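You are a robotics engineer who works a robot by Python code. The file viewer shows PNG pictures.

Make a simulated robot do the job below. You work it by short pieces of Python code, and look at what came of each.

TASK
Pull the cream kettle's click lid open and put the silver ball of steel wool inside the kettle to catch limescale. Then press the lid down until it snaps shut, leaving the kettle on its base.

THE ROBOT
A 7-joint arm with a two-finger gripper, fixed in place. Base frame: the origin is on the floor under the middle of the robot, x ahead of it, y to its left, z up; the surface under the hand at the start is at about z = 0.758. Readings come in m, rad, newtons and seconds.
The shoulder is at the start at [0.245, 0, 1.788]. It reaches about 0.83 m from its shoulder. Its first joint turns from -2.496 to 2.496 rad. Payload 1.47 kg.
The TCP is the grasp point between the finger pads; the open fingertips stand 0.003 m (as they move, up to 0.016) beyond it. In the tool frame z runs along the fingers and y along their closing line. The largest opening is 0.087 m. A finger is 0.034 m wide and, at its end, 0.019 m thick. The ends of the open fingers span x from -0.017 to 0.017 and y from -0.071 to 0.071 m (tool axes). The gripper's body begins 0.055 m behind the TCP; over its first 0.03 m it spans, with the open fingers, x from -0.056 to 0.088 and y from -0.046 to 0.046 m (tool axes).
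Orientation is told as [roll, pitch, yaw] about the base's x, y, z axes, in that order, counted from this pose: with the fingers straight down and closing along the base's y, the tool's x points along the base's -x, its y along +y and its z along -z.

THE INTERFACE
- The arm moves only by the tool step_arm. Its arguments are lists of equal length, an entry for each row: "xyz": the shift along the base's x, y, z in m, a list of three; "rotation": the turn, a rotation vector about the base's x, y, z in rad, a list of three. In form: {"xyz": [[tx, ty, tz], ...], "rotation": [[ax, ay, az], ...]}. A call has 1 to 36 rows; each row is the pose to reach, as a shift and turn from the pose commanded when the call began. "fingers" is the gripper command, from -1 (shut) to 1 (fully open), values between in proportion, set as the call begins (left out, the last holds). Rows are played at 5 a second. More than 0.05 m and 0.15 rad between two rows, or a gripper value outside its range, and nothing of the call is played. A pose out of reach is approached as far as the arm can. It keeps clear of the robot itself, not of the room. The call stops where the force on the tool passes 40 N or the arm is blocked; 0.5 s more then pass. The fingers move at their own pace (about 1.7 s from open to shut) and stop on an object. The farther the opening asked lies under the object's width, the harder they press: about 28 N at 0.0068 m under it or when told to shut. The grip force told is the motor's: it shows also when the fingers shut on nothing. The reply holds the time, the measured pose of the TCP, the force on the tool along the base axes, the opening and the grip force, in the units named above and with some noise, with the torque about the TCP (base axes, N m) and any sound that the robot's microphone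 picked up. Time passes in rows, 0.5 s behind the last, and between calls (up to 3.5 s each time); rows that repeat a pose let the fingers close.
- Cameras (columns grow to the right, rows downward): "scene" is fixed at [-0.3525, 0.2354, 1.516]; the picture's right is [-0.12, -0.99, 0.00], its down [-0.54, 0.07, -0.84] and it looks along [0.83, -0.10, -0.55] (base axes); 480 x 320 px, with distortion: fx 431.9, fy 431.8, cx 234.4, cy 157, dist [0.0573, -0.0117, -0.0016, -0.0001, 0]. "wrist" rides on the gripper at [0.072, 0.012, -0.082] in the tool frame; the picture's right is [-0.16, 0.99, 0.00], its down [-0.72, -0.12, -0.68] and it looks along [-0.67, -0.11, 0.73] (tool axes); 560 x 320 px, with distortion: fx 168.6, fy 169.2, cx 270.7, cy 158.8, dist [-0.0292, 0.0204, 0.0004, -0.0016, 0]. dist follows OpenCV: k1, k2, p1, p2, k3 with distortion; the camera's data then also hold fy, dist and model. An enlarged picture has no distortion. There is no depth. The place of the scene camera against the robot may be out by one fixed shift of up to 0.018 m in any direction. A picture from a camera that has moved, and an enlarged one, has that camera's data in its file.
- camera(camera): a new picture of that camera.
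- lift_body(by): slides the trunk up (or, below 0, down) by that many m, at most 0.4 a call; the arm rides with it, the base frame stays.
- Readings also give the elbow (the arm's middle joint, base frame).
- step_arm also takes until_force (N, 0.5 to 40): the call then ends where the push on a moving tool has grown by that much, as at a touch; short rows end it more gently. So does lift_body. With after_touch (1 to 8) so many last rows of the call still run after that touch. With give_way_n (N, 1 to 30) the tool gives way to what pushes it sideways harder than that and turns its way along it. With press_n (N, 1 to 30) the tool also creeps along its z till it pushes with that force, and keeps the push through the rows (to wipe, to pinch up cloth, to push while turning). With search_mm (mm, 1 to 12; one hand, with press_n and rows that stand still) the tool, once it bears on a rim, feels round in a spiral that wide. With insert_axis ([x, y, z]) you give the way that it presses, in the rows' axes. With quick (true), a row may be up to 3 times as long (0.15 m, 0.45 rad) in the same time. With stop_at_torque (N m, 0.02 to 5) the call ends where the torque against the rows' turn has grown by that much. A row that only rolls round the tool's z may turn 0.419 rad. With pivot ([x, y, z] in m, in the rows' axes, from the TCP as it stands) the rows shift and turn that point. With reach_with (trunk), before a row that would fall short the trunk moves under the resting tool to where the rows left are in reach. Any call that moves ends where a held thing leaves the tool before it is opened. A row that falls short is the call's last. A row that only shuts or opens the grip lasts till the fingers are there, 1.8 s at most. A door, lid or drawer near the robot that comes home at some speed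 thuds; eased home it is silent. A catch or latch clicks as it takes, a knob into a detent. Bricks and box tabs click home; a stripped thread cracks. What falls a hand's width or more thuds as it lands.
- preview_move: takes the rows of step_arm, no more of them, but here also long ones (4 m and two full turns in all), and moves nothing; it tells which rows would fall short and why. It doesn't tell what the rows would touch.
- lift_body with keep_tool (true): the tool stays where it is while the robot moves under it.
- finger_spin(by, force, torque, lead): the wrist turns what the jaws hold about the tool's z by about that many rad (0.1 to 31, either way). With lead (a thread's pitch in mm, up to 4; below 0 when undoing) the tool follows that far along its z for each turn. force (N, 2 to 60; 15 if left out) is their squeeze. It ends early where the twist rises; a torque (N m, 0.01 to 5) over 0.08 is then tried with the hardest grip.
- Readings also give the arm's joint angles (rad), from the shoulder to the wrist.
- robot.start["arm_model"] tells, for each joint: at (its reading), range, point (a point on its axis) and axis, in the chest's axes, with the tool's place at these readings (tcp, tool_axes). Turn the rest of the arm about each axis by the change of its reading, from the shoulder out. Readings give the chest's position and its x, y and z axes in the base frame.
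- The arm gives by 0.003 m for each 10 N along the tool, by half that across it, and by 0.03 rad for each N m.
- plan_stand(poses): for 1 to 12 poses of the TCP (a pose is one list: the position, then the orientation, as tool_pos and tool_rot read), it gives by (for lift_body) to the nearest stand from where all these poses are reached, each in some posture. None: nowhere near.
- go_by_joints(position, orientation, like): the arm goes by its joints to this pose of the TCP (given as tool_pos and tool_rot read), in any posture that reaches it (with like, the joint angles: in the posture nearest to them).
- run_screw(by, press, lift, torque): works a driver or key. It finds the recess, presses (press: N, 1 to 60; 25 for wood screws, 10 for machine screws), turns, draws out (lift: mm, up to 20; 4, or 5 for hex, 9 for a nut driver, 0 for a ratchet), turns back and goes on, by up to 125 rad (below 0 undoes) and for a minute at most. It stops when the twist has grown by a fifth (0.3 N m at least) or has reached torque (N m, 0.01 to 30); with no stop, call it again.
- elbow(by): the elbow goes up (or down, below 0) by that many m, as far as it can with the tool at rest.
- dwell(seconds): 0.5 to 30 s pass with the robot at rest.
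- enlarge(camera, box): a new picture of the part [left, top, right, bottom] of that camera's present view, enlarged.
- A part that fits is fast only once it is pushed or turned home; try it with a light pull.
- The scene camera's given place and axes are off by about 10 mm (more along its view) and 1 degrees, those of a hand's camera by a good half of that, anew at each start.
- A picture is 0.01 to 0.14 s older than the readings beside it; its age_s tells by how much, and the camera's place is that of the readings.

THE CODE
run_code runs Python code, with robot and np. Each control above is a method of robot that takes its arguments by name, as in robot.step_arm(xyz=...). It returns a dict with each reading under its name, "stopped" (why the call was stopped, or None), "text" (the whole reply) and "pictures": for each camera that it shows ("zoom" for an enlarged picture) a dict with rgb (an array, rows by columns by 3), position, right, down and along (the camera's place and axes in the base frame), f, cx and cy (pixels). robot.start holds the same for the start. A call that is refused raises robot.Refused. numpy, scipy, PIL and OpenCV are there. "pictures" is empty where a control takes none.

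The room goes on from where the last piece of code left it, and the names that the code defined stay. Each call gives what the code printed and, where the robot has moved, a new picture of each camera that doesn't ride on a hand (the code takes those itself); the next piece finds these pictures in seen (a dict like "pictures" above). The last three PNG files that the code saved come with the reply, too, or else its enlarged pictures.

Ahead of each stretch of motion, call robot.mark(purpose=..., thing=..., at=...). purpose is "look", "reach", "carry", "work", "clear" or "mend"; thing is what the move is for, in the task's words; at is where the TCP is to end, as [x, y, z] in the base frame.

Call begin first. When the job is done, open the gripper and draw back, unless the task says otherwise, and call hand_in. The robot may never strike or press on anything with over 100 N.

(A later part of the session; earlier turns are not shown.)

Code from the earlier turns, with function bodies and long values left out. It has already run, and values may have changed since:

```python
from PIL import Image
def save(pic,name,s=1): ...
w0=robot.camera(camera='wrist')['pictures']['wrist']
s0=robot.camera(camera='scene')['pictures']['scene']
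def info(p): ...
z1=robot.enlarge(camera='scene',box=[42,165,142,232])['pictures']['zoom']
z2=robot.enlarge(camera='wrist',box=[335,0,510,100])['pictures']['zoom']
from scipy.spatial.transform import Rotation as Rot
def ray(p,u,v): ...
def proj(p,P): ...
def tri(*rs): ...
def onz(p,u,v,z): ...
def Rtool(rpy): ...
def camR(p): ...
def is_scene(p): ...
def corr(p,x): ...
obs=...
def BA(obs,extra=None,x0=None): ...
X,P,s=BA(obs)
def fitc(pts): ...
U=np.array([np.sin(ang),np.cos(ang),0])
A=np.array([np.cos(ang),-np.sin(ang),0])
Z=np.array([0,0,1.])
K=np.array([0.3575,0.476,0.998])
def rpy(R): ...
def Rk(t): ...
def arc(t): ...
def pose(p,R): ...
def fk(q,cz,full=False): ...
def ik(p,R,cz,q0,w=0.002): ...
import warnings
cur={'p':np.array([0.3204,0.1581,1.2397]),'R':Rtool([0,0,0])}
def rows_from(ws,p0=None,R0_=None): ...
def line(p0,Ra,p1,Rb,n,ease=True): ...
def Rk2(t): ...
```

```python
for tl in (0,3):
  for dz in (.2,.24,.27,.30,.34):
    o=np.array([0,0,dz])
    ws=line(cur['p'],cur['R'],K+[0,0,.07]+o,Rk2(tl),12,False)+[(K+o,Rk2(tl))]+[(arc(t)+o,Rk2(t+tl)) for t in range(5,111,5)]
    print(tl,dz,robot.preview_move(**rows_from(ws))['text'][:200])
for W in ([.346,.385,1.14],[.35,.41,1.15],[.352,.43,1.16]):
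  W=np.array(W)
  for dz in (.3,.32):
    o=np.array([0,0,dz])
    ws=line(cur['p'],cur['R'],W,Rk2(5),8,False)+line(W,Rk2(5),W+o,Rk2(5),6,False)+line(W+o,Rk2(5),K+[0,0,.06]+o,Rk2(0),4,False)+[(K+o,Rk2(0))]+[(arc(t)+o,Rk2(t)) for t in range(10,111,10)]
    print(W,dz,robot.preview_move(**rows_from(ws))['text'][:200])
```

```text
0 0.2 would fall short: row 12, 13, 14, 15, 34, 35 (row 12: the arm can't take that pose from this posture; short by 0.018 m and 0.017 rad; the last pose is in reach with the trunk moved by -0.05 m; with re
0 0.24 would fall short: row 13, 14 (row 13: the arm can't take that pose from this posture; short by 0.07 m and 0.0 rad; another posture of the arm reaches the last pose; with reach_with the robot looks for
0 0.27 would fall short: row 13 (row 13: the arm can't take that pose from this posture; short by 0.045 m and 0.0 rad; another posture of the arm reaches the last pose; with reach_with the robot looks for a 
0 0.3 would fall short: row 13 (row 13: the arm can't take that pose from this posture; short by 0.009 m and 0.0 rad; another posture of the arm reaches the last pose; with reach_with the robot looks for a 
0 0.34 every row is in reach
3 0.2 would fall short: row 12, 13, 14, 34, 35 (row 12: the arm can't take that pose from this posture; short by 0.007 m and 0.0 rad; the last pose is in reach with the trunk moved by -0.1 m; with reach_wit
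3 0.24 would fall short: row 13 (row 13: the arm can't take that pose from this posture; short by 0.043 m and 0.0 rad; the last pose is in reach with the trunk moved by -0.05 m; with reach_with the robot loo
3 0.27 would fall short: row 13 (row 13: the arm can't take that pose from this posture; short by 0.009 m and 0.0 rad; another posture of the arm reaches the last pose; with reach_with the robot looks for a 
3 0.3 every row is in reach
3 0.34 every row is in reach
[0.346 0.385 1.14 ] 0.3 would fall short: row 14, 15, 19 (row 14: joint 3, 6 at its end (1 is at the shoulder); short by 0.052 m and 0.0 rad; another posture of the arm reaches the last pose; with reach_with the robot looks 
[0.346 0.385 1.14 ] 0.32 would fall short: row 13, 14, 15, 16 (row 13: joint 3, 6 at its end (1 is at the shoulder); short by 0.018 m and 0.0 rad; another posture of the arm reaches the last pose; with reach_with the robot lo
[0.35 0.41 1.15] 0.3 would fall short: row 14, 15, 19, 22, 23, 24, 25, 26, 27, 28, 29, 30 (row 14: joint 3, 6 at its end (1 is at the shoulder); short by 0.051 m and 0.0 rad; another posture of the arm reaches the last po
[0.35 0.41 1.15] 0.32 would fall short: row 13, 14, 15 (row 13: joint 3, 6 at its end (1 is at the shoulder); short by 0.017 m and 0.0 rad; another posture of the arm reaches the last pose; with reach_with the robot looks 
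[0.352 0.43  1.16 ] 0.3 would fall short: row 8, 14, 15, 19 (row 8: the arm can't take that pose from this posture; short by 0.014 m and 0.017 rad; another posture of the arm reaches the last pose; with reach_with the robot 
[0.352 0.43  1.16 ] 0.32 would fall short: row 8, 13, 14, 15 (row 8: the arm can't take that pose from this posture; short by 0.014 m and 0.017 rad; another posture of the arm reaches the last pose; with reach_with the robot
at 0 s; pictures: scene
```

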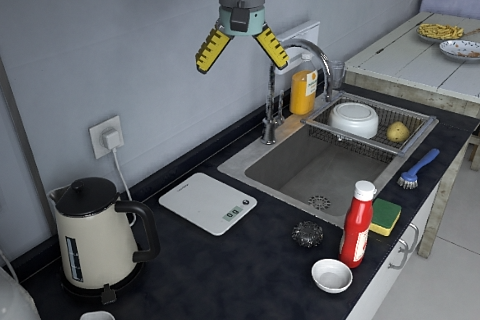

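```python
for W,tl in (([.352,.44,1.22],8),([.353,.45,1.22],10),([.35,.43,1.22],6)):
    W=np.array(W); o=np.array([0,0,.35]); o1=np.array([0,0,.20])
    ws=line(cur['p'],cur['R'],W,Rk2(tl),8,False)+line(W,Rk2(tl),W+o1,Rk2(tl),4,False)+line(W+o1,Rk2(tl),K+[0,0,.03]+o,Rk2(3),3,False)+[(K+o-[0,0,.005],Rk2(3))]+[(arc(t)+o,Rk2(t+3)) for t in range(6,111,6)]
    print(W,robot.preview_move(**rows_from(ws))['text'][:300])
```

```text
[0.352 0.44  1.22 ] every row is in reach
[0.353 0.45  1.22 ] every row is in reach
[0.35 0.43 1.22] every row is in reach
at 0 s; pictures: scene
```

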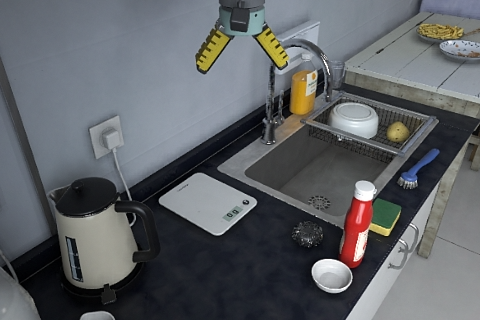

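```python
def brief(r):
    print({k:(np.round(r[k],4).tolist() if k not in('stopped',) else r[k]) for k in ('t','tool_pos','tool_rot','ft_force','ft_torque','gripper_width','finger_force','joint angles','chest position','stopped') if k in r})
def sync(r):
    cur['p']=np.array(r['tool_pos']);cur['R']=Rtool(r['tool_rot'])
def go(ws,**kw):
    r=robot.step_arm(**rows_from(ws),**kw); print(r['text'])
    if r['stopped'] or 'give_way_n' in kw or 'press_n' in kw or 'until_force' in kw: sync(r)
    else: cur['p'],cur['R']=ws[-1][0].copy(),ws[-1][1].copy()
    return r
robot.mark(purpose='reach',thing="kettle's lid knob",at=[float(v) for v in K])
W=np.array([.353,.45,1.22])
r=go(line(cur['p'],cur['R'],W,Rk2(10),9),fingers=0.15)
w1=robot.camera(camera='wrist')['pictures']['wrist']
w1z=None
r=robot.lift_body(by=-0.20,keep_tool=True); print(r['text'])
save(w1,'w1.png',2)
```

```text
t: 1.9
tool_pos: [0.3392, 0.3428, 1.2249]
tool_rot: [0.095, -0.005, -0.159]
ft_force: [0.4, 0.7, 0.9]
ft_torque: [-0.02, -0.02, 0.02]
gripper_width: 0.0512
finger_force: 4.0
joint angles: [-0.737, 0.065, -0.496, 0.34, -0.929, -0.522, 1.07]
elbow: [0.2368, 0.1967, 1.4591]
joints allow a turn about the tool's z of: [1.92, -4.712]
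the wrist leant on something, up to 32 N
trunk travel left (down, up): [-1.078, 0.162]
chest position: [0.0004, -0.0003, 1.703]
chest axes: [[1.0, 0.0, -0.0011], [0.0, 1.0, -0.0009], [0.0011, 0.0009, 1.0]]
stops so far: 1
stopped in row 7: the arm was blocked; the commanded pose is now the measured one
t: 5.2
tool_pos: [0.34, 0.3443, 1.2258]
tool_rot: [0.099, -0.003, -0.159]
ft_force: [0.2, 0.0, -0.6]
ft_torque: [-0.01, 0.0, 0.01]
gripper_width: 0.0512
finger_force: 4.1
joint angles: [-1.038, 0.152, -0.572, 0.475, -1.253, -0.688, 0.874]
elbow: [0.2156, 0.2226, 1.3956]
out of reach, approached as far as the arm can: row 1
the wrist leant on something, up to 12 N
trunk travel left (down, up): [-0.936, 0.304]
chest position: [0.0, -0.0005, 1.5641]
chest axes: [[1.0, 0.0, 0.0], [0.0, 1.0, 0.0], [0.0, 0.0, 1.0]]
stops so far: 1
at 5 s; pictures: scene, w1.png
```

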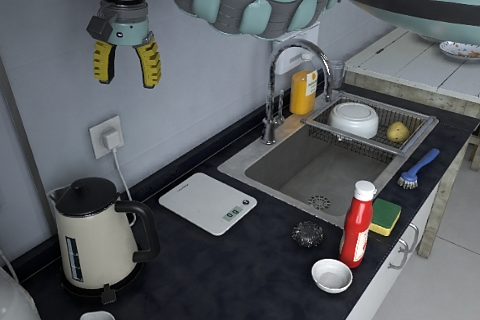

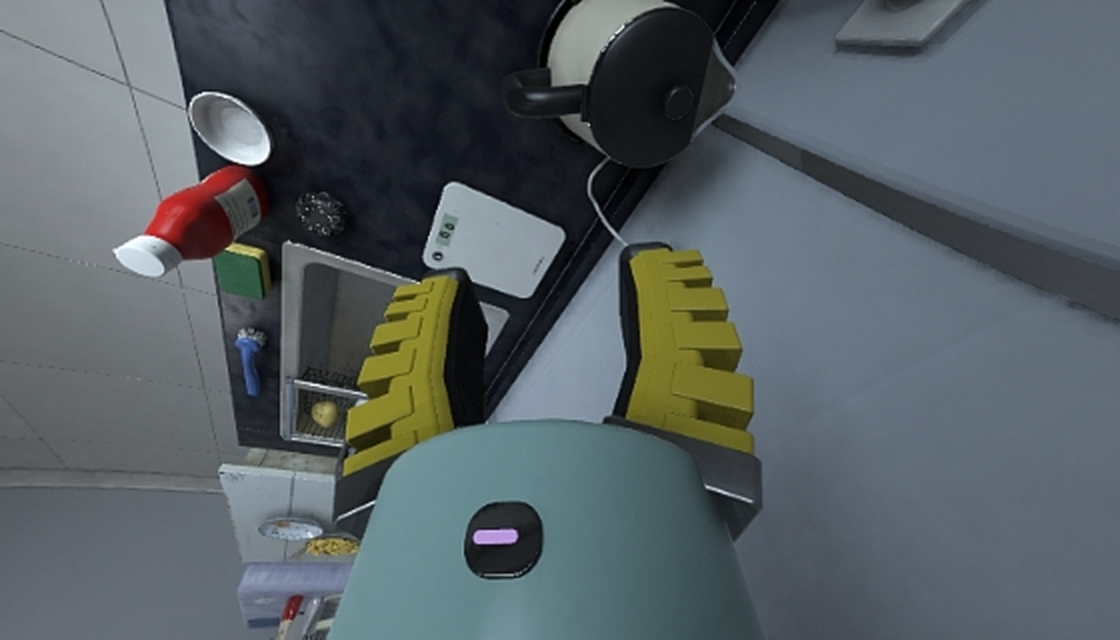

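```python
sync(r)
w2=robot.camera(camera='wrist')['pictures']['wrist']; save(w2,'w2.png',2)
s2=robot.enlarge(camera='scene',box=[0,0,300,200])['pictures']['zoom']; save(s2,'s2.png',2)
nW=np.array([1,1,0])/2**.5; dW=1.03/2**.5
def onwall(p,u,v):
    o,d=ray(corr(p,X),u,v); t=(dW-o@nW)/(d@nW); return o+t*d if t>0 else None
for nm,p,pts in (('scene',s0,[(0,0),(60,0),(120,0),(200,0)]),('w0',w0,[(559,160),(559,240),(559,319),(480,319),(400,319)]),('w2',w2,[(559,160),(559,240),(559,319),(480,319),(400,319)])):
    for u,v in pts: print(nm,u,v,onwall(p,u,v))
q=np.array([-0.737, 0.065, -0.496, 0.34, -0.929, -0.522, 1.07]); print(fk(q,1.703,True),fk(q,1.703)[0])
q=np.array(r['joint angles']); print(fk(q,1.5641,True),fk(q,1.5641)[0])
```

```text
scene 0 0 [0.4749 0.5551 1.3158]
scene 60 0 [0.5521 0.4779 1.2947]
scene 120 0 [0.6495 0.3805 1.2676]
scene 200 0 [0.8269 0.2031 1.217 ]
w0 559 160 [0.4803 0.5497 1.1345]
w0 559 240 [0.5315 0.4985 1.222 ]
w0 559 319 [0.5744 0.4556 1.2883]
w0 480 319 [0.6192 0.4108 1.2943]
w0 400 319 [0.694  0.336  1.2952]
w2 559 160 [0.4506 0.5794 1.2191]
w2 559 240 [0.4848 0.5452 1.2686]
w2 559 319 [0.5155 0.5145 1.3086]
w2 480 319 [0.5472 0.4828 1.3097]
w2 400 319 [0.6035 0.4265 1.3052]
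[[ 0.2456 -0.0001  1.788 ]
 [ 0.2351 -0.0095  1.6102]
 [ 0.2338  0.0176  1.523 ]
 [ 0.2791  0.1516  1.5017]
 [ 0.3078  0.1887  1.5053]
 [ 0.3702  0.2742  1.4409]
 [ 0.3714  0.2795  1.3812]] [0.3737 0.2904 1.2593]
[[ 0.2456 -0.0001  1.6491]
 [ 0.2384 -0.0122  1.4713]
 [ 0.2402  0.0322  1.3915]
 [ 0.2368  0.1736  1.4126]
 [ 0.2676  0.1986  1.4378]
 [ 0.3605  0.2803  1.4309]
 [ 0.3617  0.2858  1.3711]] [0.364  0.297  1.2493]
at 5 s; pictures: w2.png, s2.png
```

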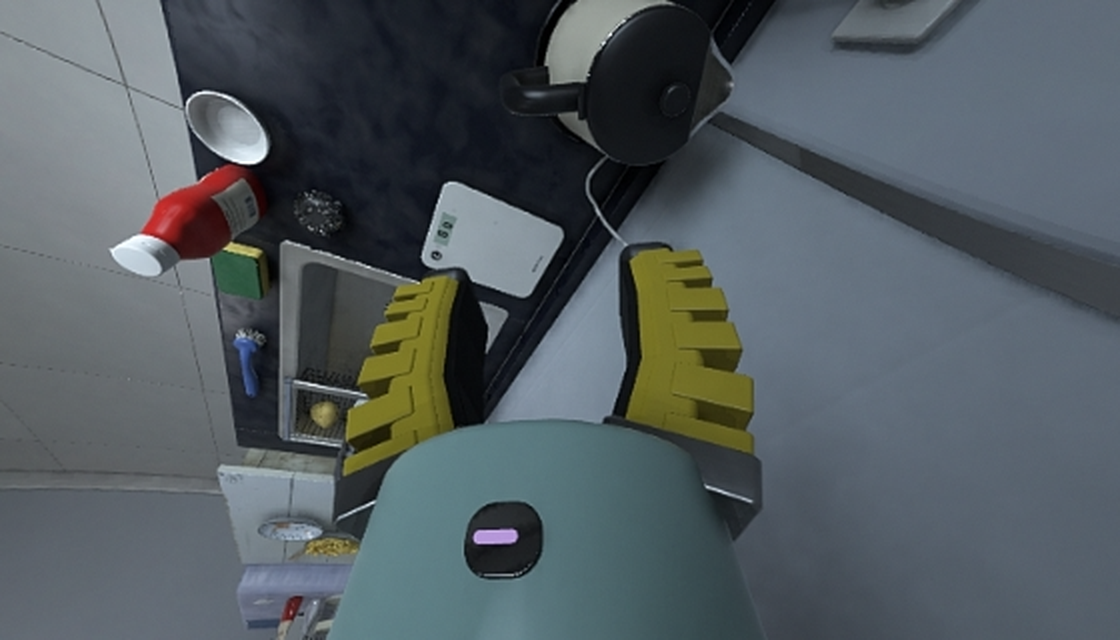

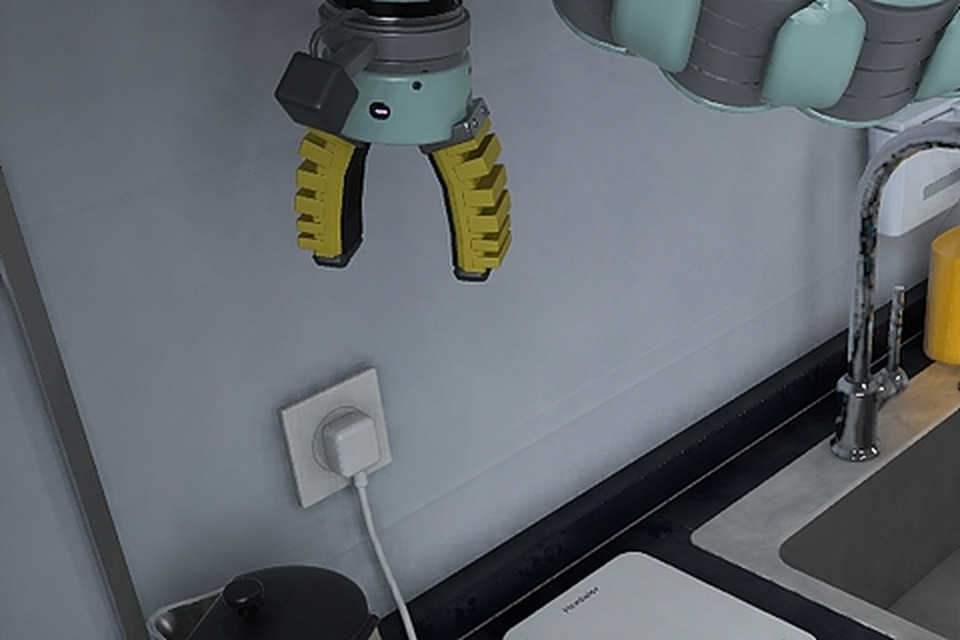

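```python
robot.mark(purpose='reach',thing="kettle's lid knob",at=[float(v) for v in K])
r=robot.lift_body(by=-0.165); print(r['text']); sync(r)
w3=robot.camera(camera='wrist')['pictures']['wrist']; save(w3,'w3.png',2)
ws=line(cur['p'],cur['R'],K+[0,0,.05],Rk2(3),6)
print(robot.preview_move(**rows_from(ws))['text'])
```

```text
t: 7.8
tool_pos: [0.3392, 0.343, 1.0612]
tool_rot: [0.099, -0.003, -0.159]
ft_force: [-1.4, -0.8, 0.3]
ft_torque: [-0.05, 0.0, 0.0]
gripper_width: 0.0512
finger_force: 4.0
joint angles: [-1.035, 0.154, -0.581, 0.475, -1.267, -0.686, 0.871]
elbow: [0.216, 0.2224, 1.2326]
trunk travel left (down, up): [-0.771, 0.469]
chest position: [0.0002, -0.0, 1.3973]
chest axes: [[1.0, 0.0, 0.0], [0.0, 1.0, 0.0], [0.0, 0.0, 1.0]]
stops so far: 1
every row is in reach
at 8 s; pictures: scene, w3.png
```

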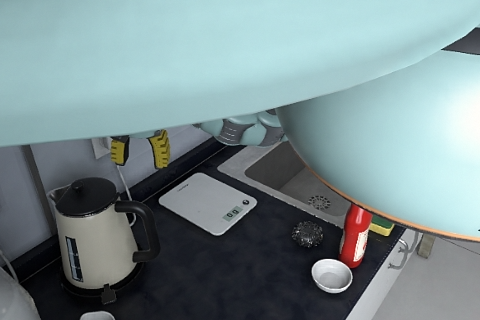

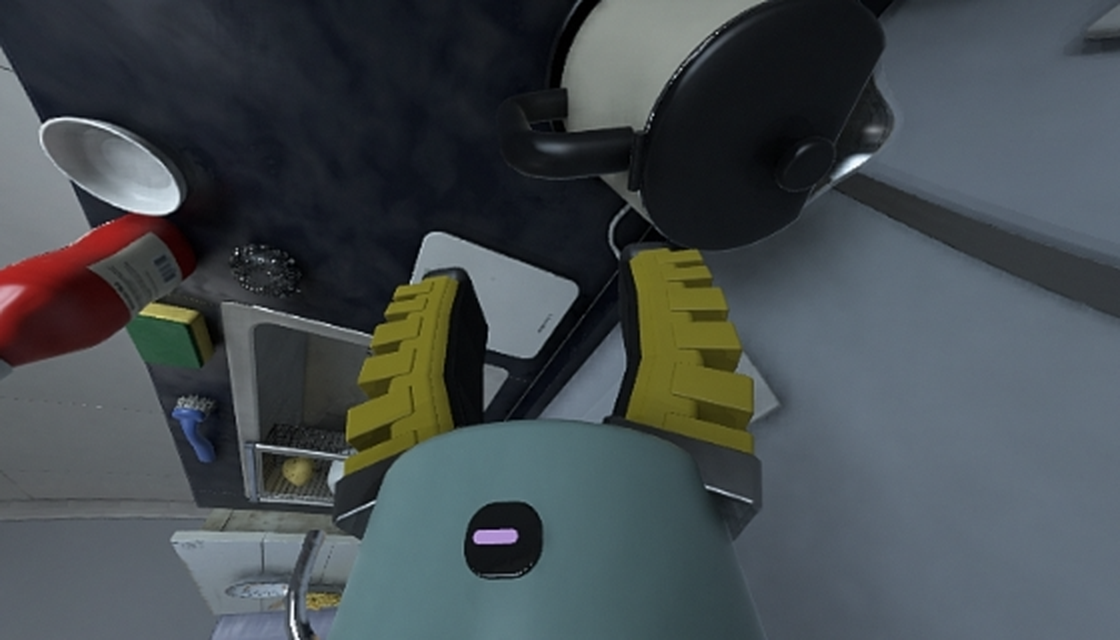

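```python
y1=robot.enlarge(camera='wrist',box=[240,0,460,130])['pictures']['zoom']; print(info(y1))
def bright(pic,name,s=2,g=0.55):
    a=(np.asarray(pic['rgb'])/255.)**g*255
    im=Image.fromarray(a.astype(np.uint8)); im=im.resize((im.width*s,im.height*s),Image.LANCZOS); im.save(name); return im
bright(y1,'y1.png')
for n in ('knob','hA','hB','cA','cB'): print(n,2*proj(corr(y1,X),P[n]))
y2=robot.enlarge(camera='wrist',box=[305,50,425,118])['pictures']['zoom']; print(info(y2)); bright(y2,'y2.png')
for n in ('knob','hA','hB','cA','cB'): print(n,2*proj(corr(y2,X),P[n]))
```

```text
{'position': array([0.27  , 0.3589, 1.1431]), 'right': array([0.3123, 0.9451, 0.0962]), 'down': array([ 0.683 , -0.2939,  0.6687]), 'along': array([ 0.6602, -0.1431, -0.7373]), 'f': 409.3, 'cx': 85.6, 'cy': 387.9, 'age_s': 0.042}
knob [[840.1862 399.6702]]
hA [[422.9116 321.7523]]
hB [[405.7933 461.074 ]]
cA [[1020.133   116.7051]]
cB [[813.1653 528.717 ]]
{'position': array([0.27  , 0.3589, 1.1431]), 'right': array([0.3123, 0.9451, 0.0962]), 'down': array([ 0.683 , -0.2939,  0.6687]), 'along': array([ 0.6602, -0.1431, -0.7373]), 'f': 773.0, 'cx': -158.1, 'cy': 504.4, 'age_s': 0.042}
knob [[947.2409 298.445 ]]
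hA [[159.18   151.2899]]
hB [[126.8506 414.4114]]
cA [[1287.0865 -235.9601]]
cB [[896.2094 542.1615]]
at 8 s; pictures: y1.png, y2.png
```

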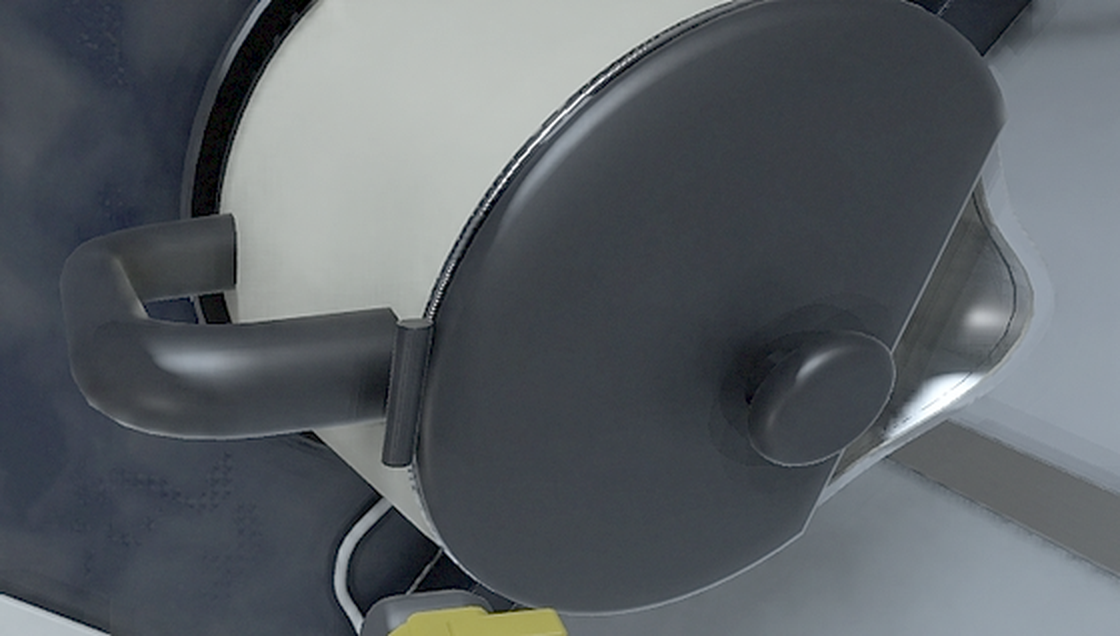

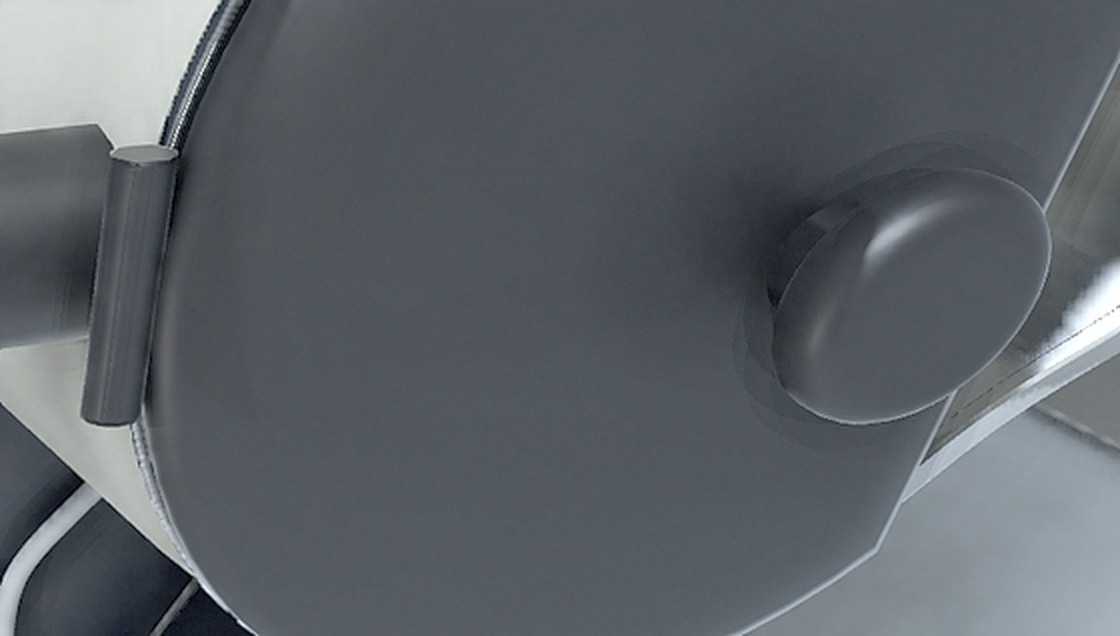

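```python
obs['knob']=[(z1,338,195),(z2,826,354),(y2,912,297)]
obs['hA']=[(z1,677,357),(z2,547,245),(y2,143,153)]
obs['hB']=[(z1,728,268),(z2,485,358),(y2,110,415)]
obs['cA']=[(z1,133,388),(z2,995,180),(y1,1003,120)]
obs['cB']=[(z1,312,150),(z2,750,495),(y2,877,550)]
X,P,s=BA(obs); print(X,s.cost)
for n in ('knob','hA','hB','cA','cB','wooltop','cap'): print(n,P[n],[ (proj(corr(p,X),P[n])[0]-[u/2,v/2]).round(1) for p,u,v in obs[n]])
y1c=corr(y1,X)
print('lid',fitc([onz(y1c,u/2,v/2,P['cA'][2]) for u,v in [(1003,120),(975,50),(905,2),(740,2),(600,88),(500,200),(432,320),(418,470),(480,580),(600,614),(720,585),(803,533)]]))
print(np.degrees(np.arctan2(*(P['hB']-P['hA'])[[1,0]])),np.degrees(np.arctan2(*(P['cB']-P['cA'])[[1,0]])),np.degrees(np.arctan2(*(P['knob']-(P['hA']+P['hB'])/2)[[0,1]])))
# fingertips as the wrist camera sees them
f1=robot.enlarge(camera='wrist',box=[170,100,390,230])['pictures']['zoom']; bright(f1,'f1.png',g=.8); print(info(f1))
Rt=cur['R']
for pt in ([0,0,0],[0,.0256,0],[0,-.0256,0],[.017,.0256,.016],[.017,-.0256,.016],[0,.0256,.016],[0,-.0256,.016]): print(pt,2*proj(corr(f1,X),cur['p']+Rt@np.array(pt)))
```

```text
[-0.008   0.0017  0.0131 -0.014  -0.0115  0.0059 -0.0001 -0.0001 -0.0079
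  0.0004 -0.0096 -0.0101] 10.892035726868004
knob [0.3571 0.4746 0.995 ] [array([-0.3,  0.2]), array([ 0.3, -0.6]), array([-0.2,  0.4])]
hA [0.325  0.4066 0.9719] [array([ 0.4, -0.3]), array([ 1.3, -0.5]), array([-0.3,  0.3])]
hB [0.3517 0.3996 0.9722] [array([-0.3,  1. ]), array([-0.4,  0.7]), array([-0., -0.])]
cA [0.3273 0.5132 0.9734] [array([ 0.6, -0.5]), array([-0.7, -0.7]), array([1.1, 0.1])]
cB [0.4036 0.493  0.9737] [array([-0.6, -0.4]), array([-2.2,  0.5]), array([ 0.4, -0.8])]
wooltop [ 0.3933 -0.0098  0.7865] [array([ 0.1, -0. ]), array([ 0.4, -0.1])]
cap [ 0.3266 -0.0953  0.961 ] [array([-0.1,  0.1]), array([-0.1,  0.1])]
lid (array([0.354 , 0.4617]), np.float64(0.05861034310140141))
-14.866442922876775 -14.87422462261148 14.668287380433444
{'position': array([0.27  , 0.3589, 1.1431]), 'right': array([0.3123, 0.9451, 0.0962]), 'down': array([ 0.683 , -0.2939,  0.6687]), 'along': array([ 0.6602, -0.1431, -0.7373]), 'f': 408.8, 'cx': 256.0, 'cy': 144.0, 'age_s': 0.042}
[0, 0, 0] [[511.5612 269.2229]]
[0, 0.0256, 0] [[694.1156 249.2341]]
[0, -0.0256, 0] [[338.3371 288.1902]]
[0.017, 0.0256, 0.016] [[676.0581  82.1188]]
[0.017, -0.0256, 0.016] [[322.1439 129.49  ]]
[0, 0.0256, 0.016] [[678.6835 181.5596]]
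[0, -0.0256, 0.016] [[355.4417 220.1811]]
at 8 s; pictures: f1.png
```

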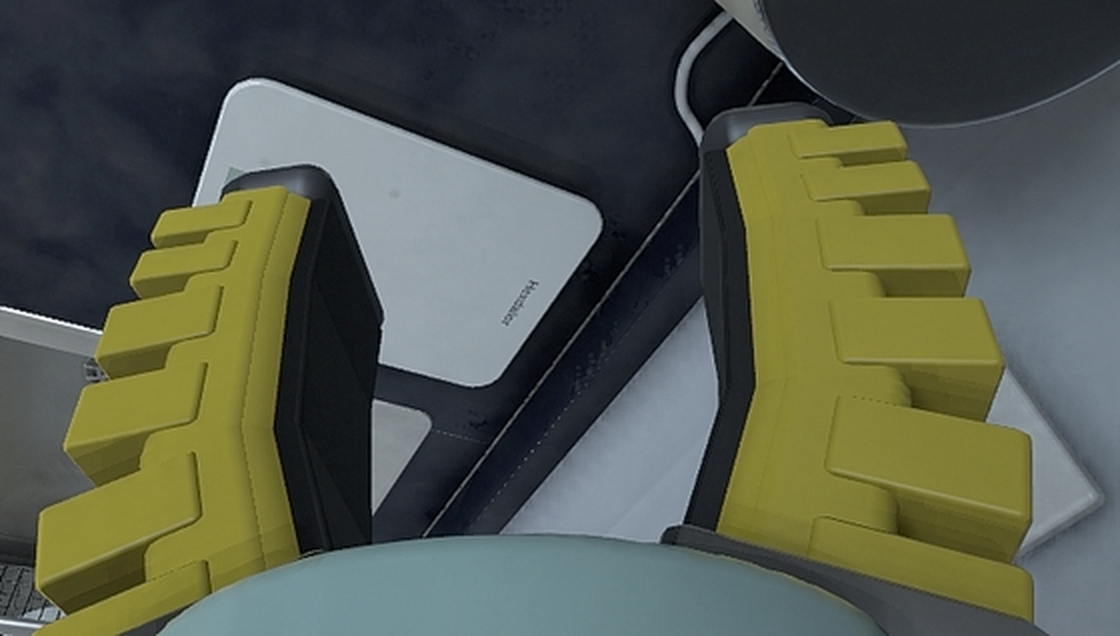

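```python
ang=np.radians(14.8); U=np.array([np.sin(ang),np.cos(ang),0]); A=np.array([np.cos(ang),-np.sin(ang),0])
H=(P['hA']+P['hB'])/2; K=np.array([P['knob'][0],P['knob'][1],0.998])
robot.mark(purpose='reach',thing="kettle's lid knob",at=[float(v) for v in K])
ws=line(cur['p'],cur['R'],K+[0,0,.04],Rk2(3),7)
r=go(ws)
w4=robot.enlarge(camera='wrist',box=[170,60,390,210])['pictures']['zoom']; bright(w4,'w4.png',g=.6); print(info(w4))
print('knob',2*proj(corr(w4,X),P['knob']))
k4=robot.enlarge(camera='scene',box=[30,130,180,230])['pictures']['zoom']; bright(k4,'k4.png',g=.7)
```

```text
t: 9.7
tool_pos: [0.3577, 0.4762, 1.0379]
tool_rot: [0.047, -0.005, -0.255]
ft_force: [-0.3, 1.3, 0.0]
ft_torque: [0.0, -0.04, 0.0]
gripper_width: 0.0512
finger_force: 4.0
joint angles: [-0.887, 0.438, -0.305, 0.063, -0.159, -0.522, 1.731]
elbow: [0.3358, 0.3093, 1.2796]
joints allow a turn about the tool's z of: [1.396, -4.712]
trunk travel left (down, up): [-0.771, 0.469]
chest position: [-0.0003, 0.0005, 1.3948]
chest axes: [[1.0, 0.0, -0.0001], [0.0, 1.0, -0.0001], [0.0001, 0.0001, 1.0]]
stops so far: 1
{'position': array([0.2898, 0.5008, 1.1186]), 'right': array([0.4004, 0.9152, 0.0469]), 'down': array([ 0.6598, -0.3235,  0.6783]), 'along': array([ 0.6359, -0.2406, -0.7333]), 'f': 354.4, 'cx': 259.2, 'cy': 209.7, 'age_s': 0.041}
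knob [[513.2431 271.4436]]
at 10 s; pictures: scene, w4.png, k4.png
```

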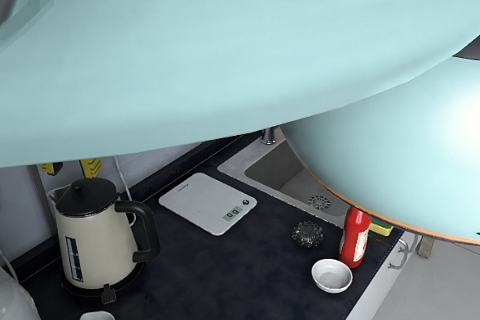

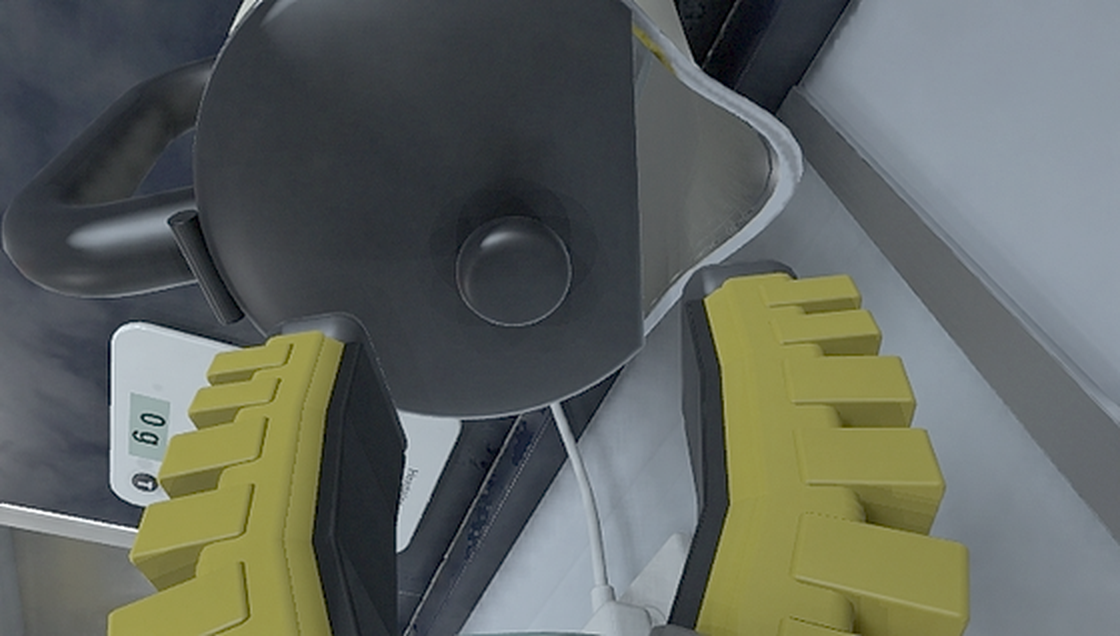

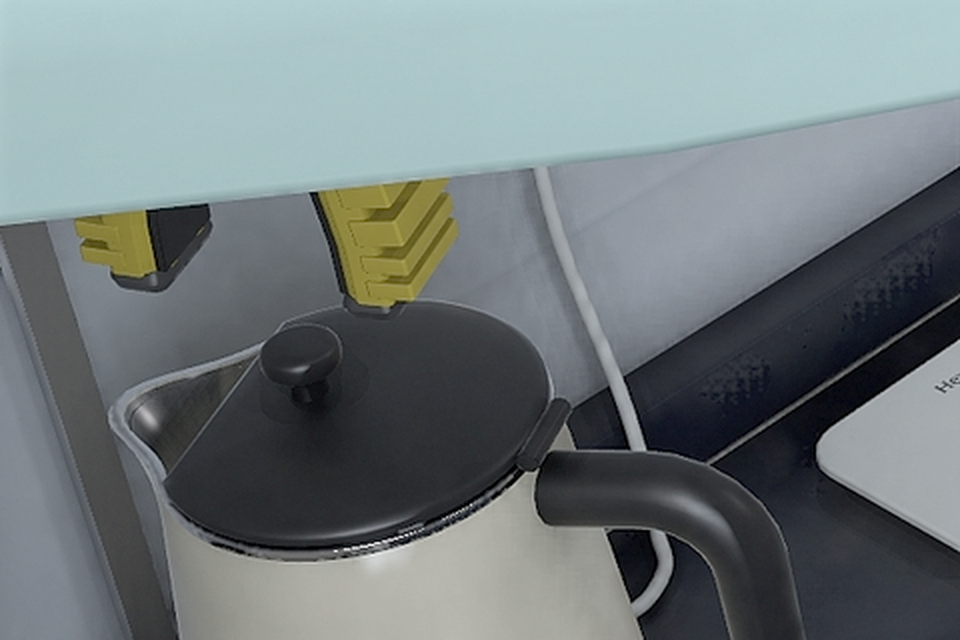

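```python
r=robot.lift_body(by=-0.04,until_force=4); print(r['text']); sync(r)
w5=robot.enlarge(camera='wrist',box=[170,60,390,210])['pictures']['zoom']; bright(w5,'w5.png',g=.6)
print('knob',2*proj(corr(w5,X),P['knob']), 'tcp',2*proj(corr(w5,X),cur['p']))
ws=[(K,Rk2(3))]+[(arc(t),Rk2(t+3)) for t in range(5,116,5)]
print(robot.preview_move(**rows_from(ws))['text'])
```

```text
t: 12.8
tool_pos: [0.3578, 0.4767, 0.9971]
tool_rot: [0.049, -0.005, -0.255]
ft_force: [-0.3, 0.2, 0.4]
ft_torque: [-0.01, 0.0, 0.04]
gripper_width: 0.0512
finger_force: 3.8
joint angles: [-0.892, 0.44, -0.302, 0.058, -0.154, -0.517, 1.731]
elbow: [0.3405, 0.3066, 1.2395]
trunk travel left (down, up): [-0.731, 0.509]
chest position: [0.0004, -0.0004, 1.3567]
chest axes: [[1.0, 0.0, 0.0], [0.0, 1.0, -0.0001], [0.0, 0.0001, 1.0]]
stops so far: 1
knob [[511.2314 408.4632]] tcp [[525.3267 415.8768]]
every row is in reach
at 13 s; pictures: scene, w5.png
```

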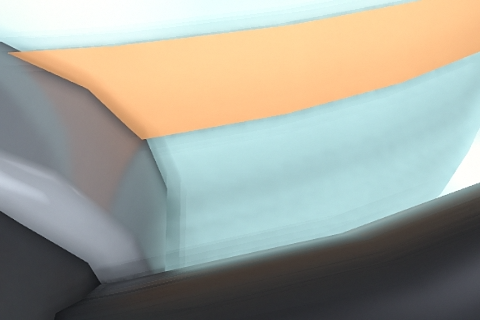

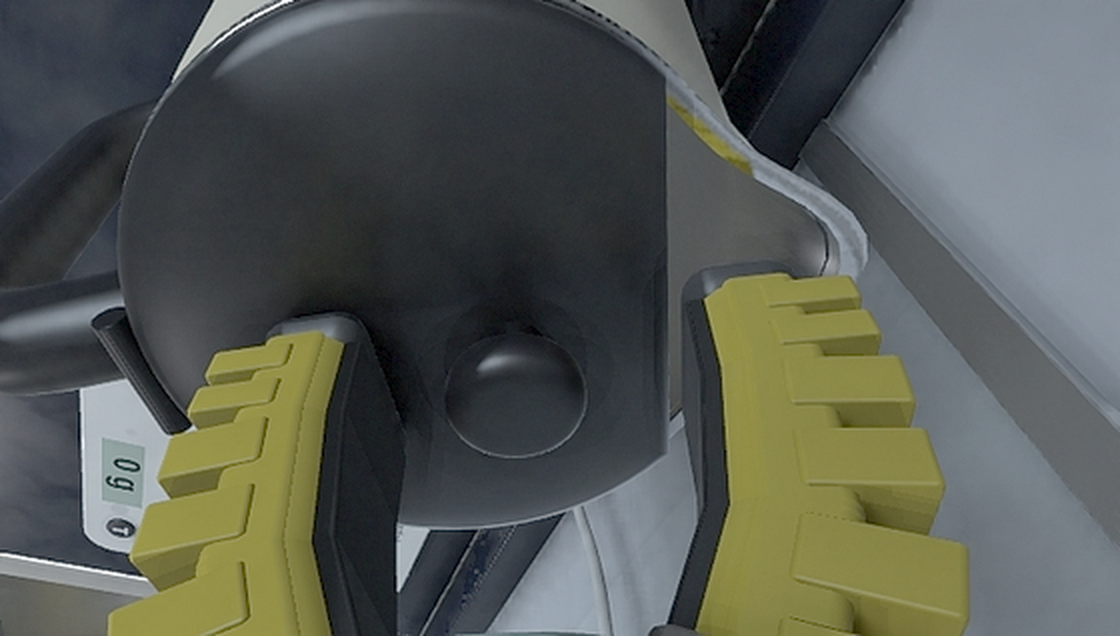

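```python
obs['knob']+=[(w4,514,271),(w5,515,396)]
obs['hA']+=[(w4,182,218),(w5,108,318)]
obs['hB']+=[(w4,231,317),(w5,178,427)]
obs['cA']+=[(w5,666,74)]
obs['cB']+=[(w4,642,348),(w5,666,455)]
X2,P2,s=BA(obs); print(X2,s.cost)
for n in ('knob','hA','hB','cA','cB','wooltop','cap'): print(n,P2[n],[ (proj(corr(p,X2),P2[n])[0]-[u/2,v/2]).round(1) for p,u,v in obs[n]])
print(cur['R'].T@(P2['knob']-cur['p']))
```

```text
[-0.0082  0.0014  0.0102 -0.0152 -0.0106  0.005  -0.0002 -0.0001 -0.0086
  0.0028 -0.0104 -0.0117] 18.262776927935494
knob [0.3564 0.4752 0.994 ] [array([-0.6,  0.2]), array([0.2, 0.6]), array([-0.7, -0.9]), array([ 1.1, -1.6]), array([-0.3,  3.2])]
hA [0.3242 0.4068 0.9712] [array([ 0.6, -0.8]), array([1.1, 0.8]), array([-0.3, -0.4]), array([ 0.5, -2.5]), array([-0.2,  2.1])]
hB [0.351  0.3997 0.9716] [array([-0. ,  0.4]), array([-0.6,  1.9]), array([-0.1, -0.7]), array([ 1.2, -1.7]), array([-0.6,  1.1])]
cA [0.3259 0.5141 0.9723] [array([-0.2,  0.7]), array([ 0. , -0.9]), array([ 1.2, -2.4]), array([-0.5,  5.9])]
cB [0.4028 0.4931 0.9731] [array([ 0.1, -1.1]), array([-2.2,  1.5]), array([-0.6, -1.3]), array([ 1.6, -3.1]), array([0.5, 0.5])]
wooltop [ 0.3918 -0.0108  0.786 ] [array([ 0.1, -0. ]), array([ 0.4, -0.1])]
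cap [ 0.3255 -0.0965  0.9608] [array([-0.1,  0.1]), array([-0.2,  0.1])]
[ 0.001  -0.0019  0.003 ]
at 13 s; pictures: none, as the robot has not moved
```

```python
X,P=X2,P2
H=(P['hA']+P['hB'])/2; K=np.array([0.3568,0.4752,0.9972])
r=go([(K,Rk2(3))]*4,fingers=-1)
w6=robot.enlarge(camera='wrist',box=[170,60,390,210])['pictures']['zoom']; bright(w6,'w6.png',g=.6)
```

```text
t: 14.0
tool_pos: [0.3565, 0.4752, 0.998]
tool_rot: [0.052, 0.004, -0.261]
ft_force: [-2.1, -2.5, 4.8]
mean force: [-0.99, -2.13, 3.53]
ft_torque: [0.0, 0.04, 0.02]
gripper_width: 0.0187
finger_force: 29.0
joint angles: [-0.862, 0.431, -0.321, 0.07, -0.171, -0.525, 1.738]
elbow: [0.339, 0.3023, 1.2378]
joints allow a turn about the tool's z of: [1.396, -4.712]
trunk travel left (down, up): [-0.731, 0.509]
chest position: [0.0004, -0.0005, 1.3568]
chest axes: [[1.0, 0.0, 0.0], [0.0, 1.0, -0.0001], [0.0, 0.0001, 1.0]]
stops so far: 1
at 14 s; pictures: scene, w6.png
```

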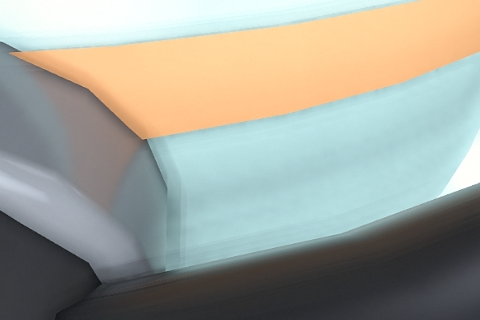

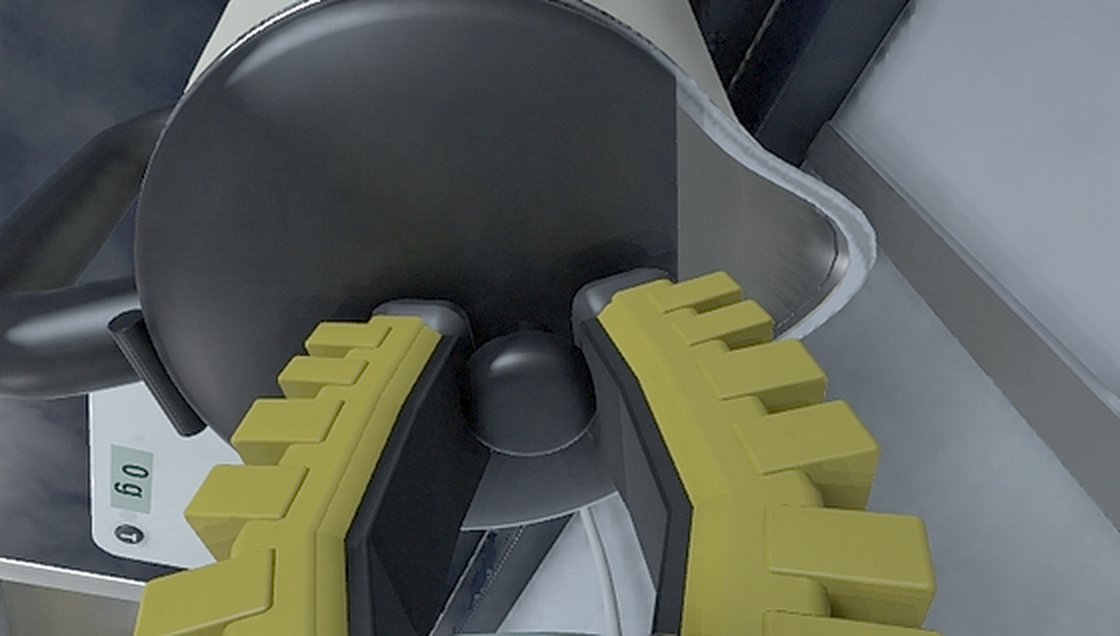

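```python
K=np.array([0.3566,0.4750,0.9980])
robot.mark(purpose='work',thing="kettle's click lid",at=[float(v) for v in arc(95)])
r=go([(arc(t),Rk2(t+3)) for t in (2,4.5,7.5,11,15)],until_force=25)
w7=robot.camera(camera='wrist')['pictures']['wrist']; im=bright(w7,'w7.png',g=.6)
for n in ('hA','hB'): print(n,2*proj(corr(w7,X),P[n]))
```

```text
t: 15.5
tool_pos: [0.3539, 0.4668, 1.0164]
tool_rot: [0.318, 0.007, -0.258]
ft_force: [-1.3, 1.0, -0.7]
ft_torque: [0.03, 0.0, -0.06]
gripper_width: 0.0155
finger_force: 30.2
joint angles: [-0.614, 0.227, -0.597, 0.244, -0.846, -0.543, 1.473]
elbow: [0.2815, 0.2496, 1.1968]
joints allow a turn about the tool's z of: [1.571, -4.363]
trunk travel left (down, up): [-0.731, 0.509]
chest position: [0.0002, 0.0002, 1.3546]
chest axes: [[1.0, 0.0, -0.0003], [0.0, 1.0, 0.0001], [0.0003, -0.0001, 1.0]]
stops so far: 1
hA [[354.8634 270.2447]]
hB [[386.6263 321.2904]]
at 16 s; pictures: scene, w7.png
```

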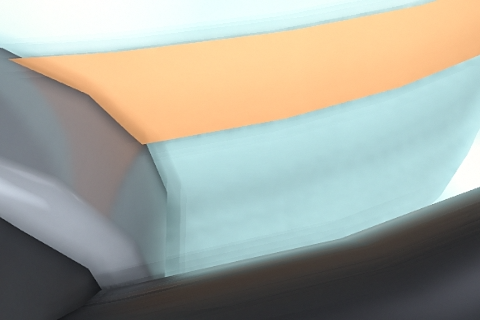

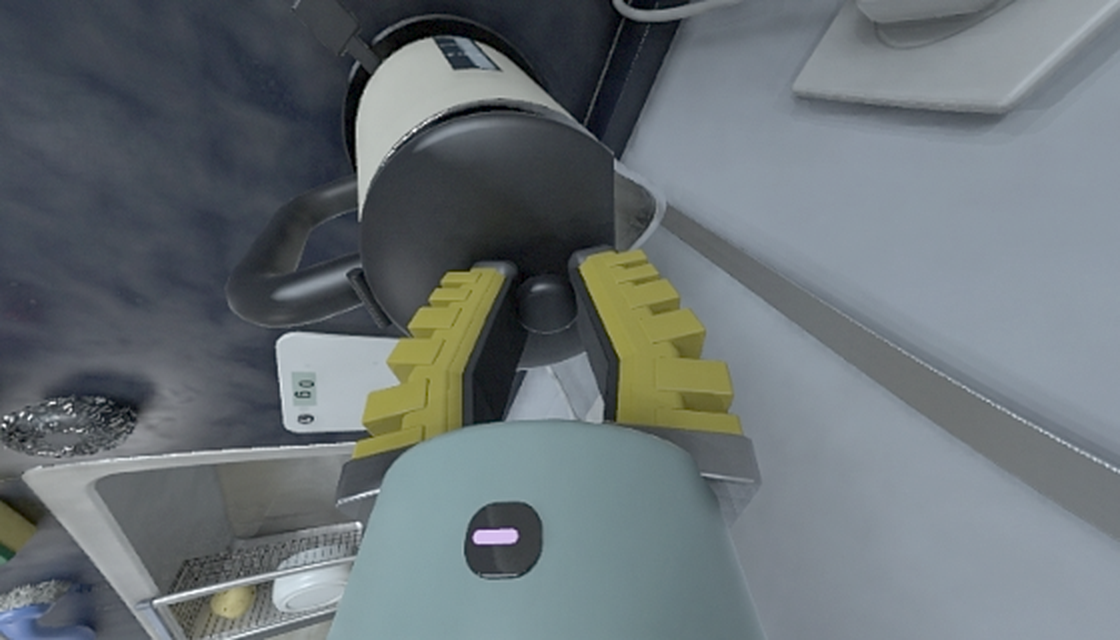

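```python
r=go([(arc(t),Rk2(t+3)) for t in range(19,72,4)],until_force=10)
w8=robot.camera(camera='wrist')['pictures']['wrist']; im=bright(w8,'w8.png',g=.6)
for n in ('hA','hB'): print(n,2*proj(corr(w8,X),P[n]))
```

```text
t: 19.1
tool_pos: [0.3363, 0.4016, 1.0506]
tool_rot: [1.298, -0.005, -0.259]
ft_force: [-1.9, 2.6, 2.6]
ft_torque: [0.09, 0.01, 0.03]
gripper_width: 0.0155
finger_force: 30.1
joint angles: [-1.246, -0.08, -0.417, 0.562, 0.019, -0.25, 0.703]
elbow: [0.1774, 0.09, 1.0813]
joints allow a turn about the tool's z of: [2.793, -5.934]
trunk travel left (down, up): [-0.731, 0.509]
chest position: [0.0003, 0.0005, 1.3546]
chest axes: [[1.0, 0.0, -0.0002], [0.0, 1.0, 0.0006], [0.0002, -0.0006, 1.0]]
stops so far: 1
hA [[350.3791 266.5785]]
hB [[383.2763 317.3243]]
at 19 s; pictures: scene, w8.png
```

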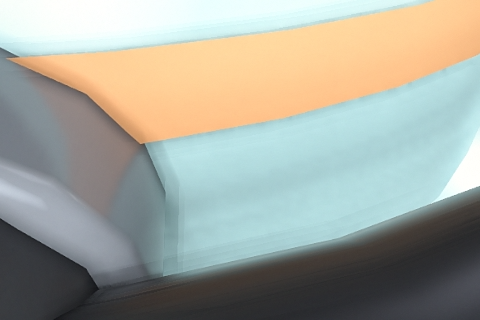

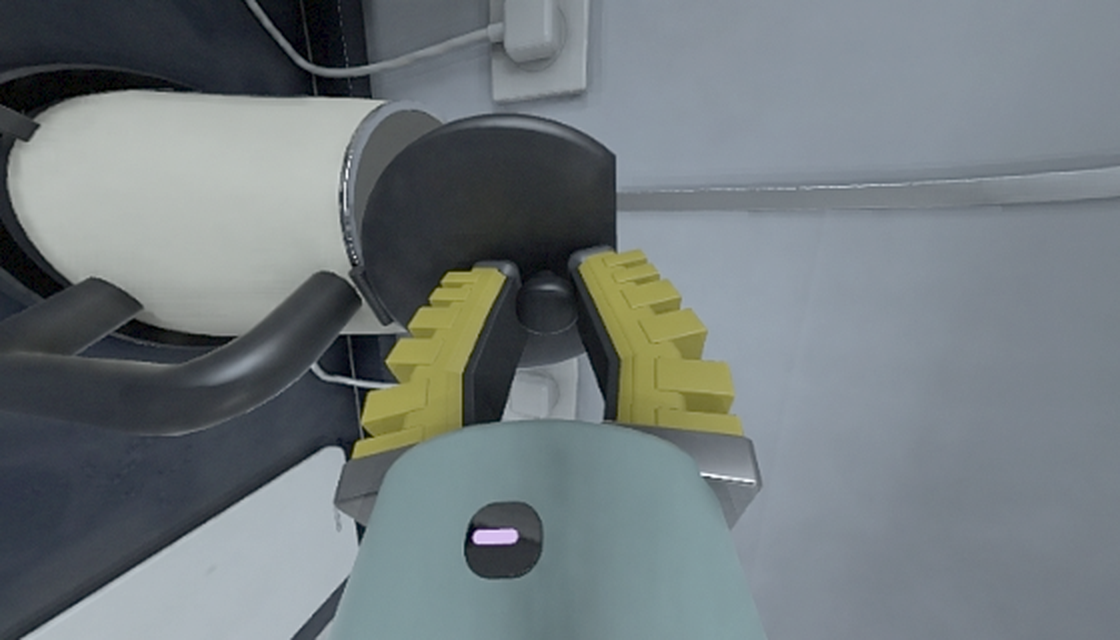

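```python
def lidang(p):
    d=p-H; d0=K-H
    return np.degrees(np.arctan2(d@Z,d@U)-np.arctan2(d0@Z,d0@U))
ws=[(arc(t)+0.0008*(arc(t)-H)/np.linalg.norm(K-H),Rk2(t+3-0.1*(t-71))) for t in np.arange(73.5,104,2.5)]
r=go(ws,until_force=2.5); print('lid',lidang(cur['p']))
w9=robot.camera(camera='wrist')['pictures']['wrist']; im=bright(w9,'w9.png',g=.6)
for n in ('hA','hB'): print(n,2*proj(corr(w9,X),P[n]))
```

```text
t: 20.6
tool_pos: [0.3349, 0.3912, 1.0504]
tool_rot: [1.433, 0.006, -0.255]
ft_force: [-3.1, 1.2, 1.7]
ft_torque: [0.03, -0.05, -0.01]
gripper_width: 0.016
finger_force: 30.3
joint angles: [-1.229, -0.103, -0.279, 0.541, 0.339, -0.171, 0.709]
elbow: [0.195, 0.0614, 1.0545]
joints allow a turn about the tool's z of: [1.047, -6.283]
trunk travel left (down, up): [-0.73, 0.51]
chest position: [0.0002, 0.0004, 1.3545]
chest axes: [[1.0, 0.0, -0.0004], [0.0, 1.0, 0.0003], [0.0004, -0.0003, 1.0]]
stops so far: 1
stopped in row 5: the force on the tool changed by as much as was asked; the commanded pose now lies on the row's line, as far along as the tool got
lid 79.16814868313365
hA [[355.0739 270.8524]]
hB [[387.4693 320.3891]]
at 21 s; pictures: scene, w9.png
```

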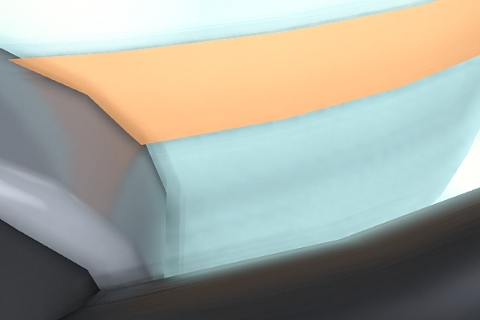

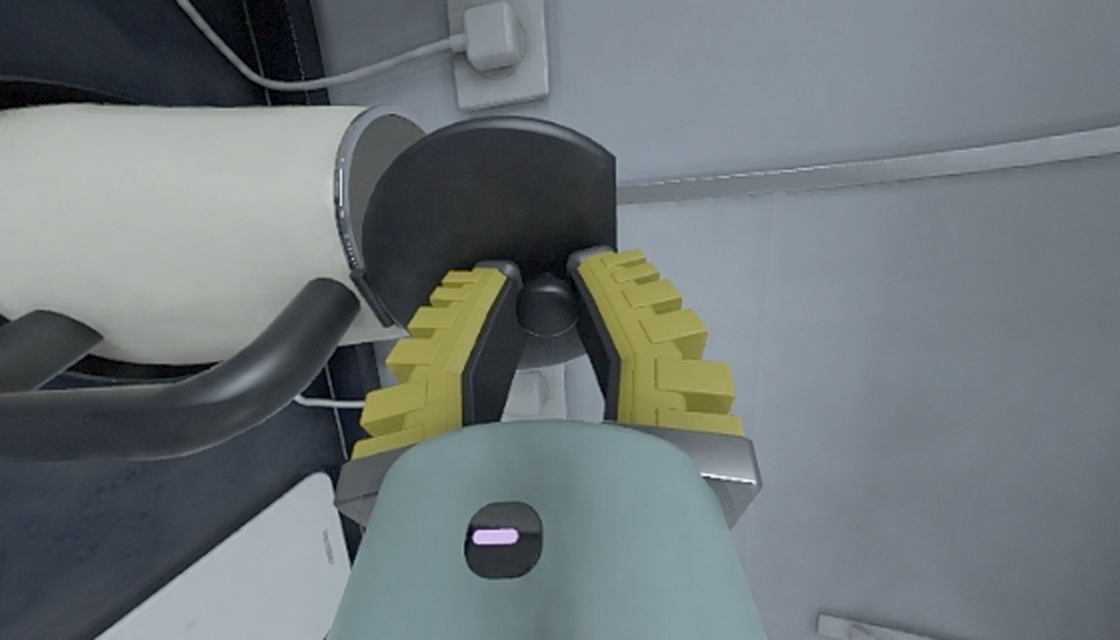

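```python
def arc2(t): return arc(t)+0.0012*(arc(t)-H)/np.linalg.norm(K-H)-0.0012*A
def tl2(t): return t+3-0.1*(t-71)
ws=[(arc2(t),Rk2(tl2(t))) for t in (81,83,85,85,85)]
r=go(ws); print('lid',lidang(np.array(r['tool_pos'])))
w10=robot.camera(camera='wrist')['pictures']['wrist']; im=bright(w10,'w10.png',g=.6)
for n in ('hA','hB'): print(n,2*proj(corr(w10,X),P[n]))
```

```text
t: 22.0
tool_pos: [0.3328, 0.3846, 1.0493]
tool_rot: [1.528, -0.003, -0.265]
ft_force: [-1.4, 3.4, 4.2]
mean force: [-0.84, 2.67, 3.74]
ft_torque: [0.03, 0.02, 0.01]
gripper_width: 0.013
finger_force: 29.8
joint angles: [-1.265, -0.11, -0.175, 0.52, 0.499, -0.094, 0.749]
elbow: [0.2079, 0.036, 1.0374]
joints allow a turn about the tool's z of: [1.396, -6.283]
trunk travel left (down, up): [-0.73, 0.51]
chest position: [0.0004, 0.0006, 1.3546]
chest axes: [[1.0, 0.0, 0.0], [0.0, 1.0, 0.0008], [0.0, -0.0008, 1.0]]
stops so far: 1
lid 84.17526156821437
hA [[352.9538 266.0326]]
hB [[385.6634 316.3337]]
at 22 s; pictures: scene, w10.png
```

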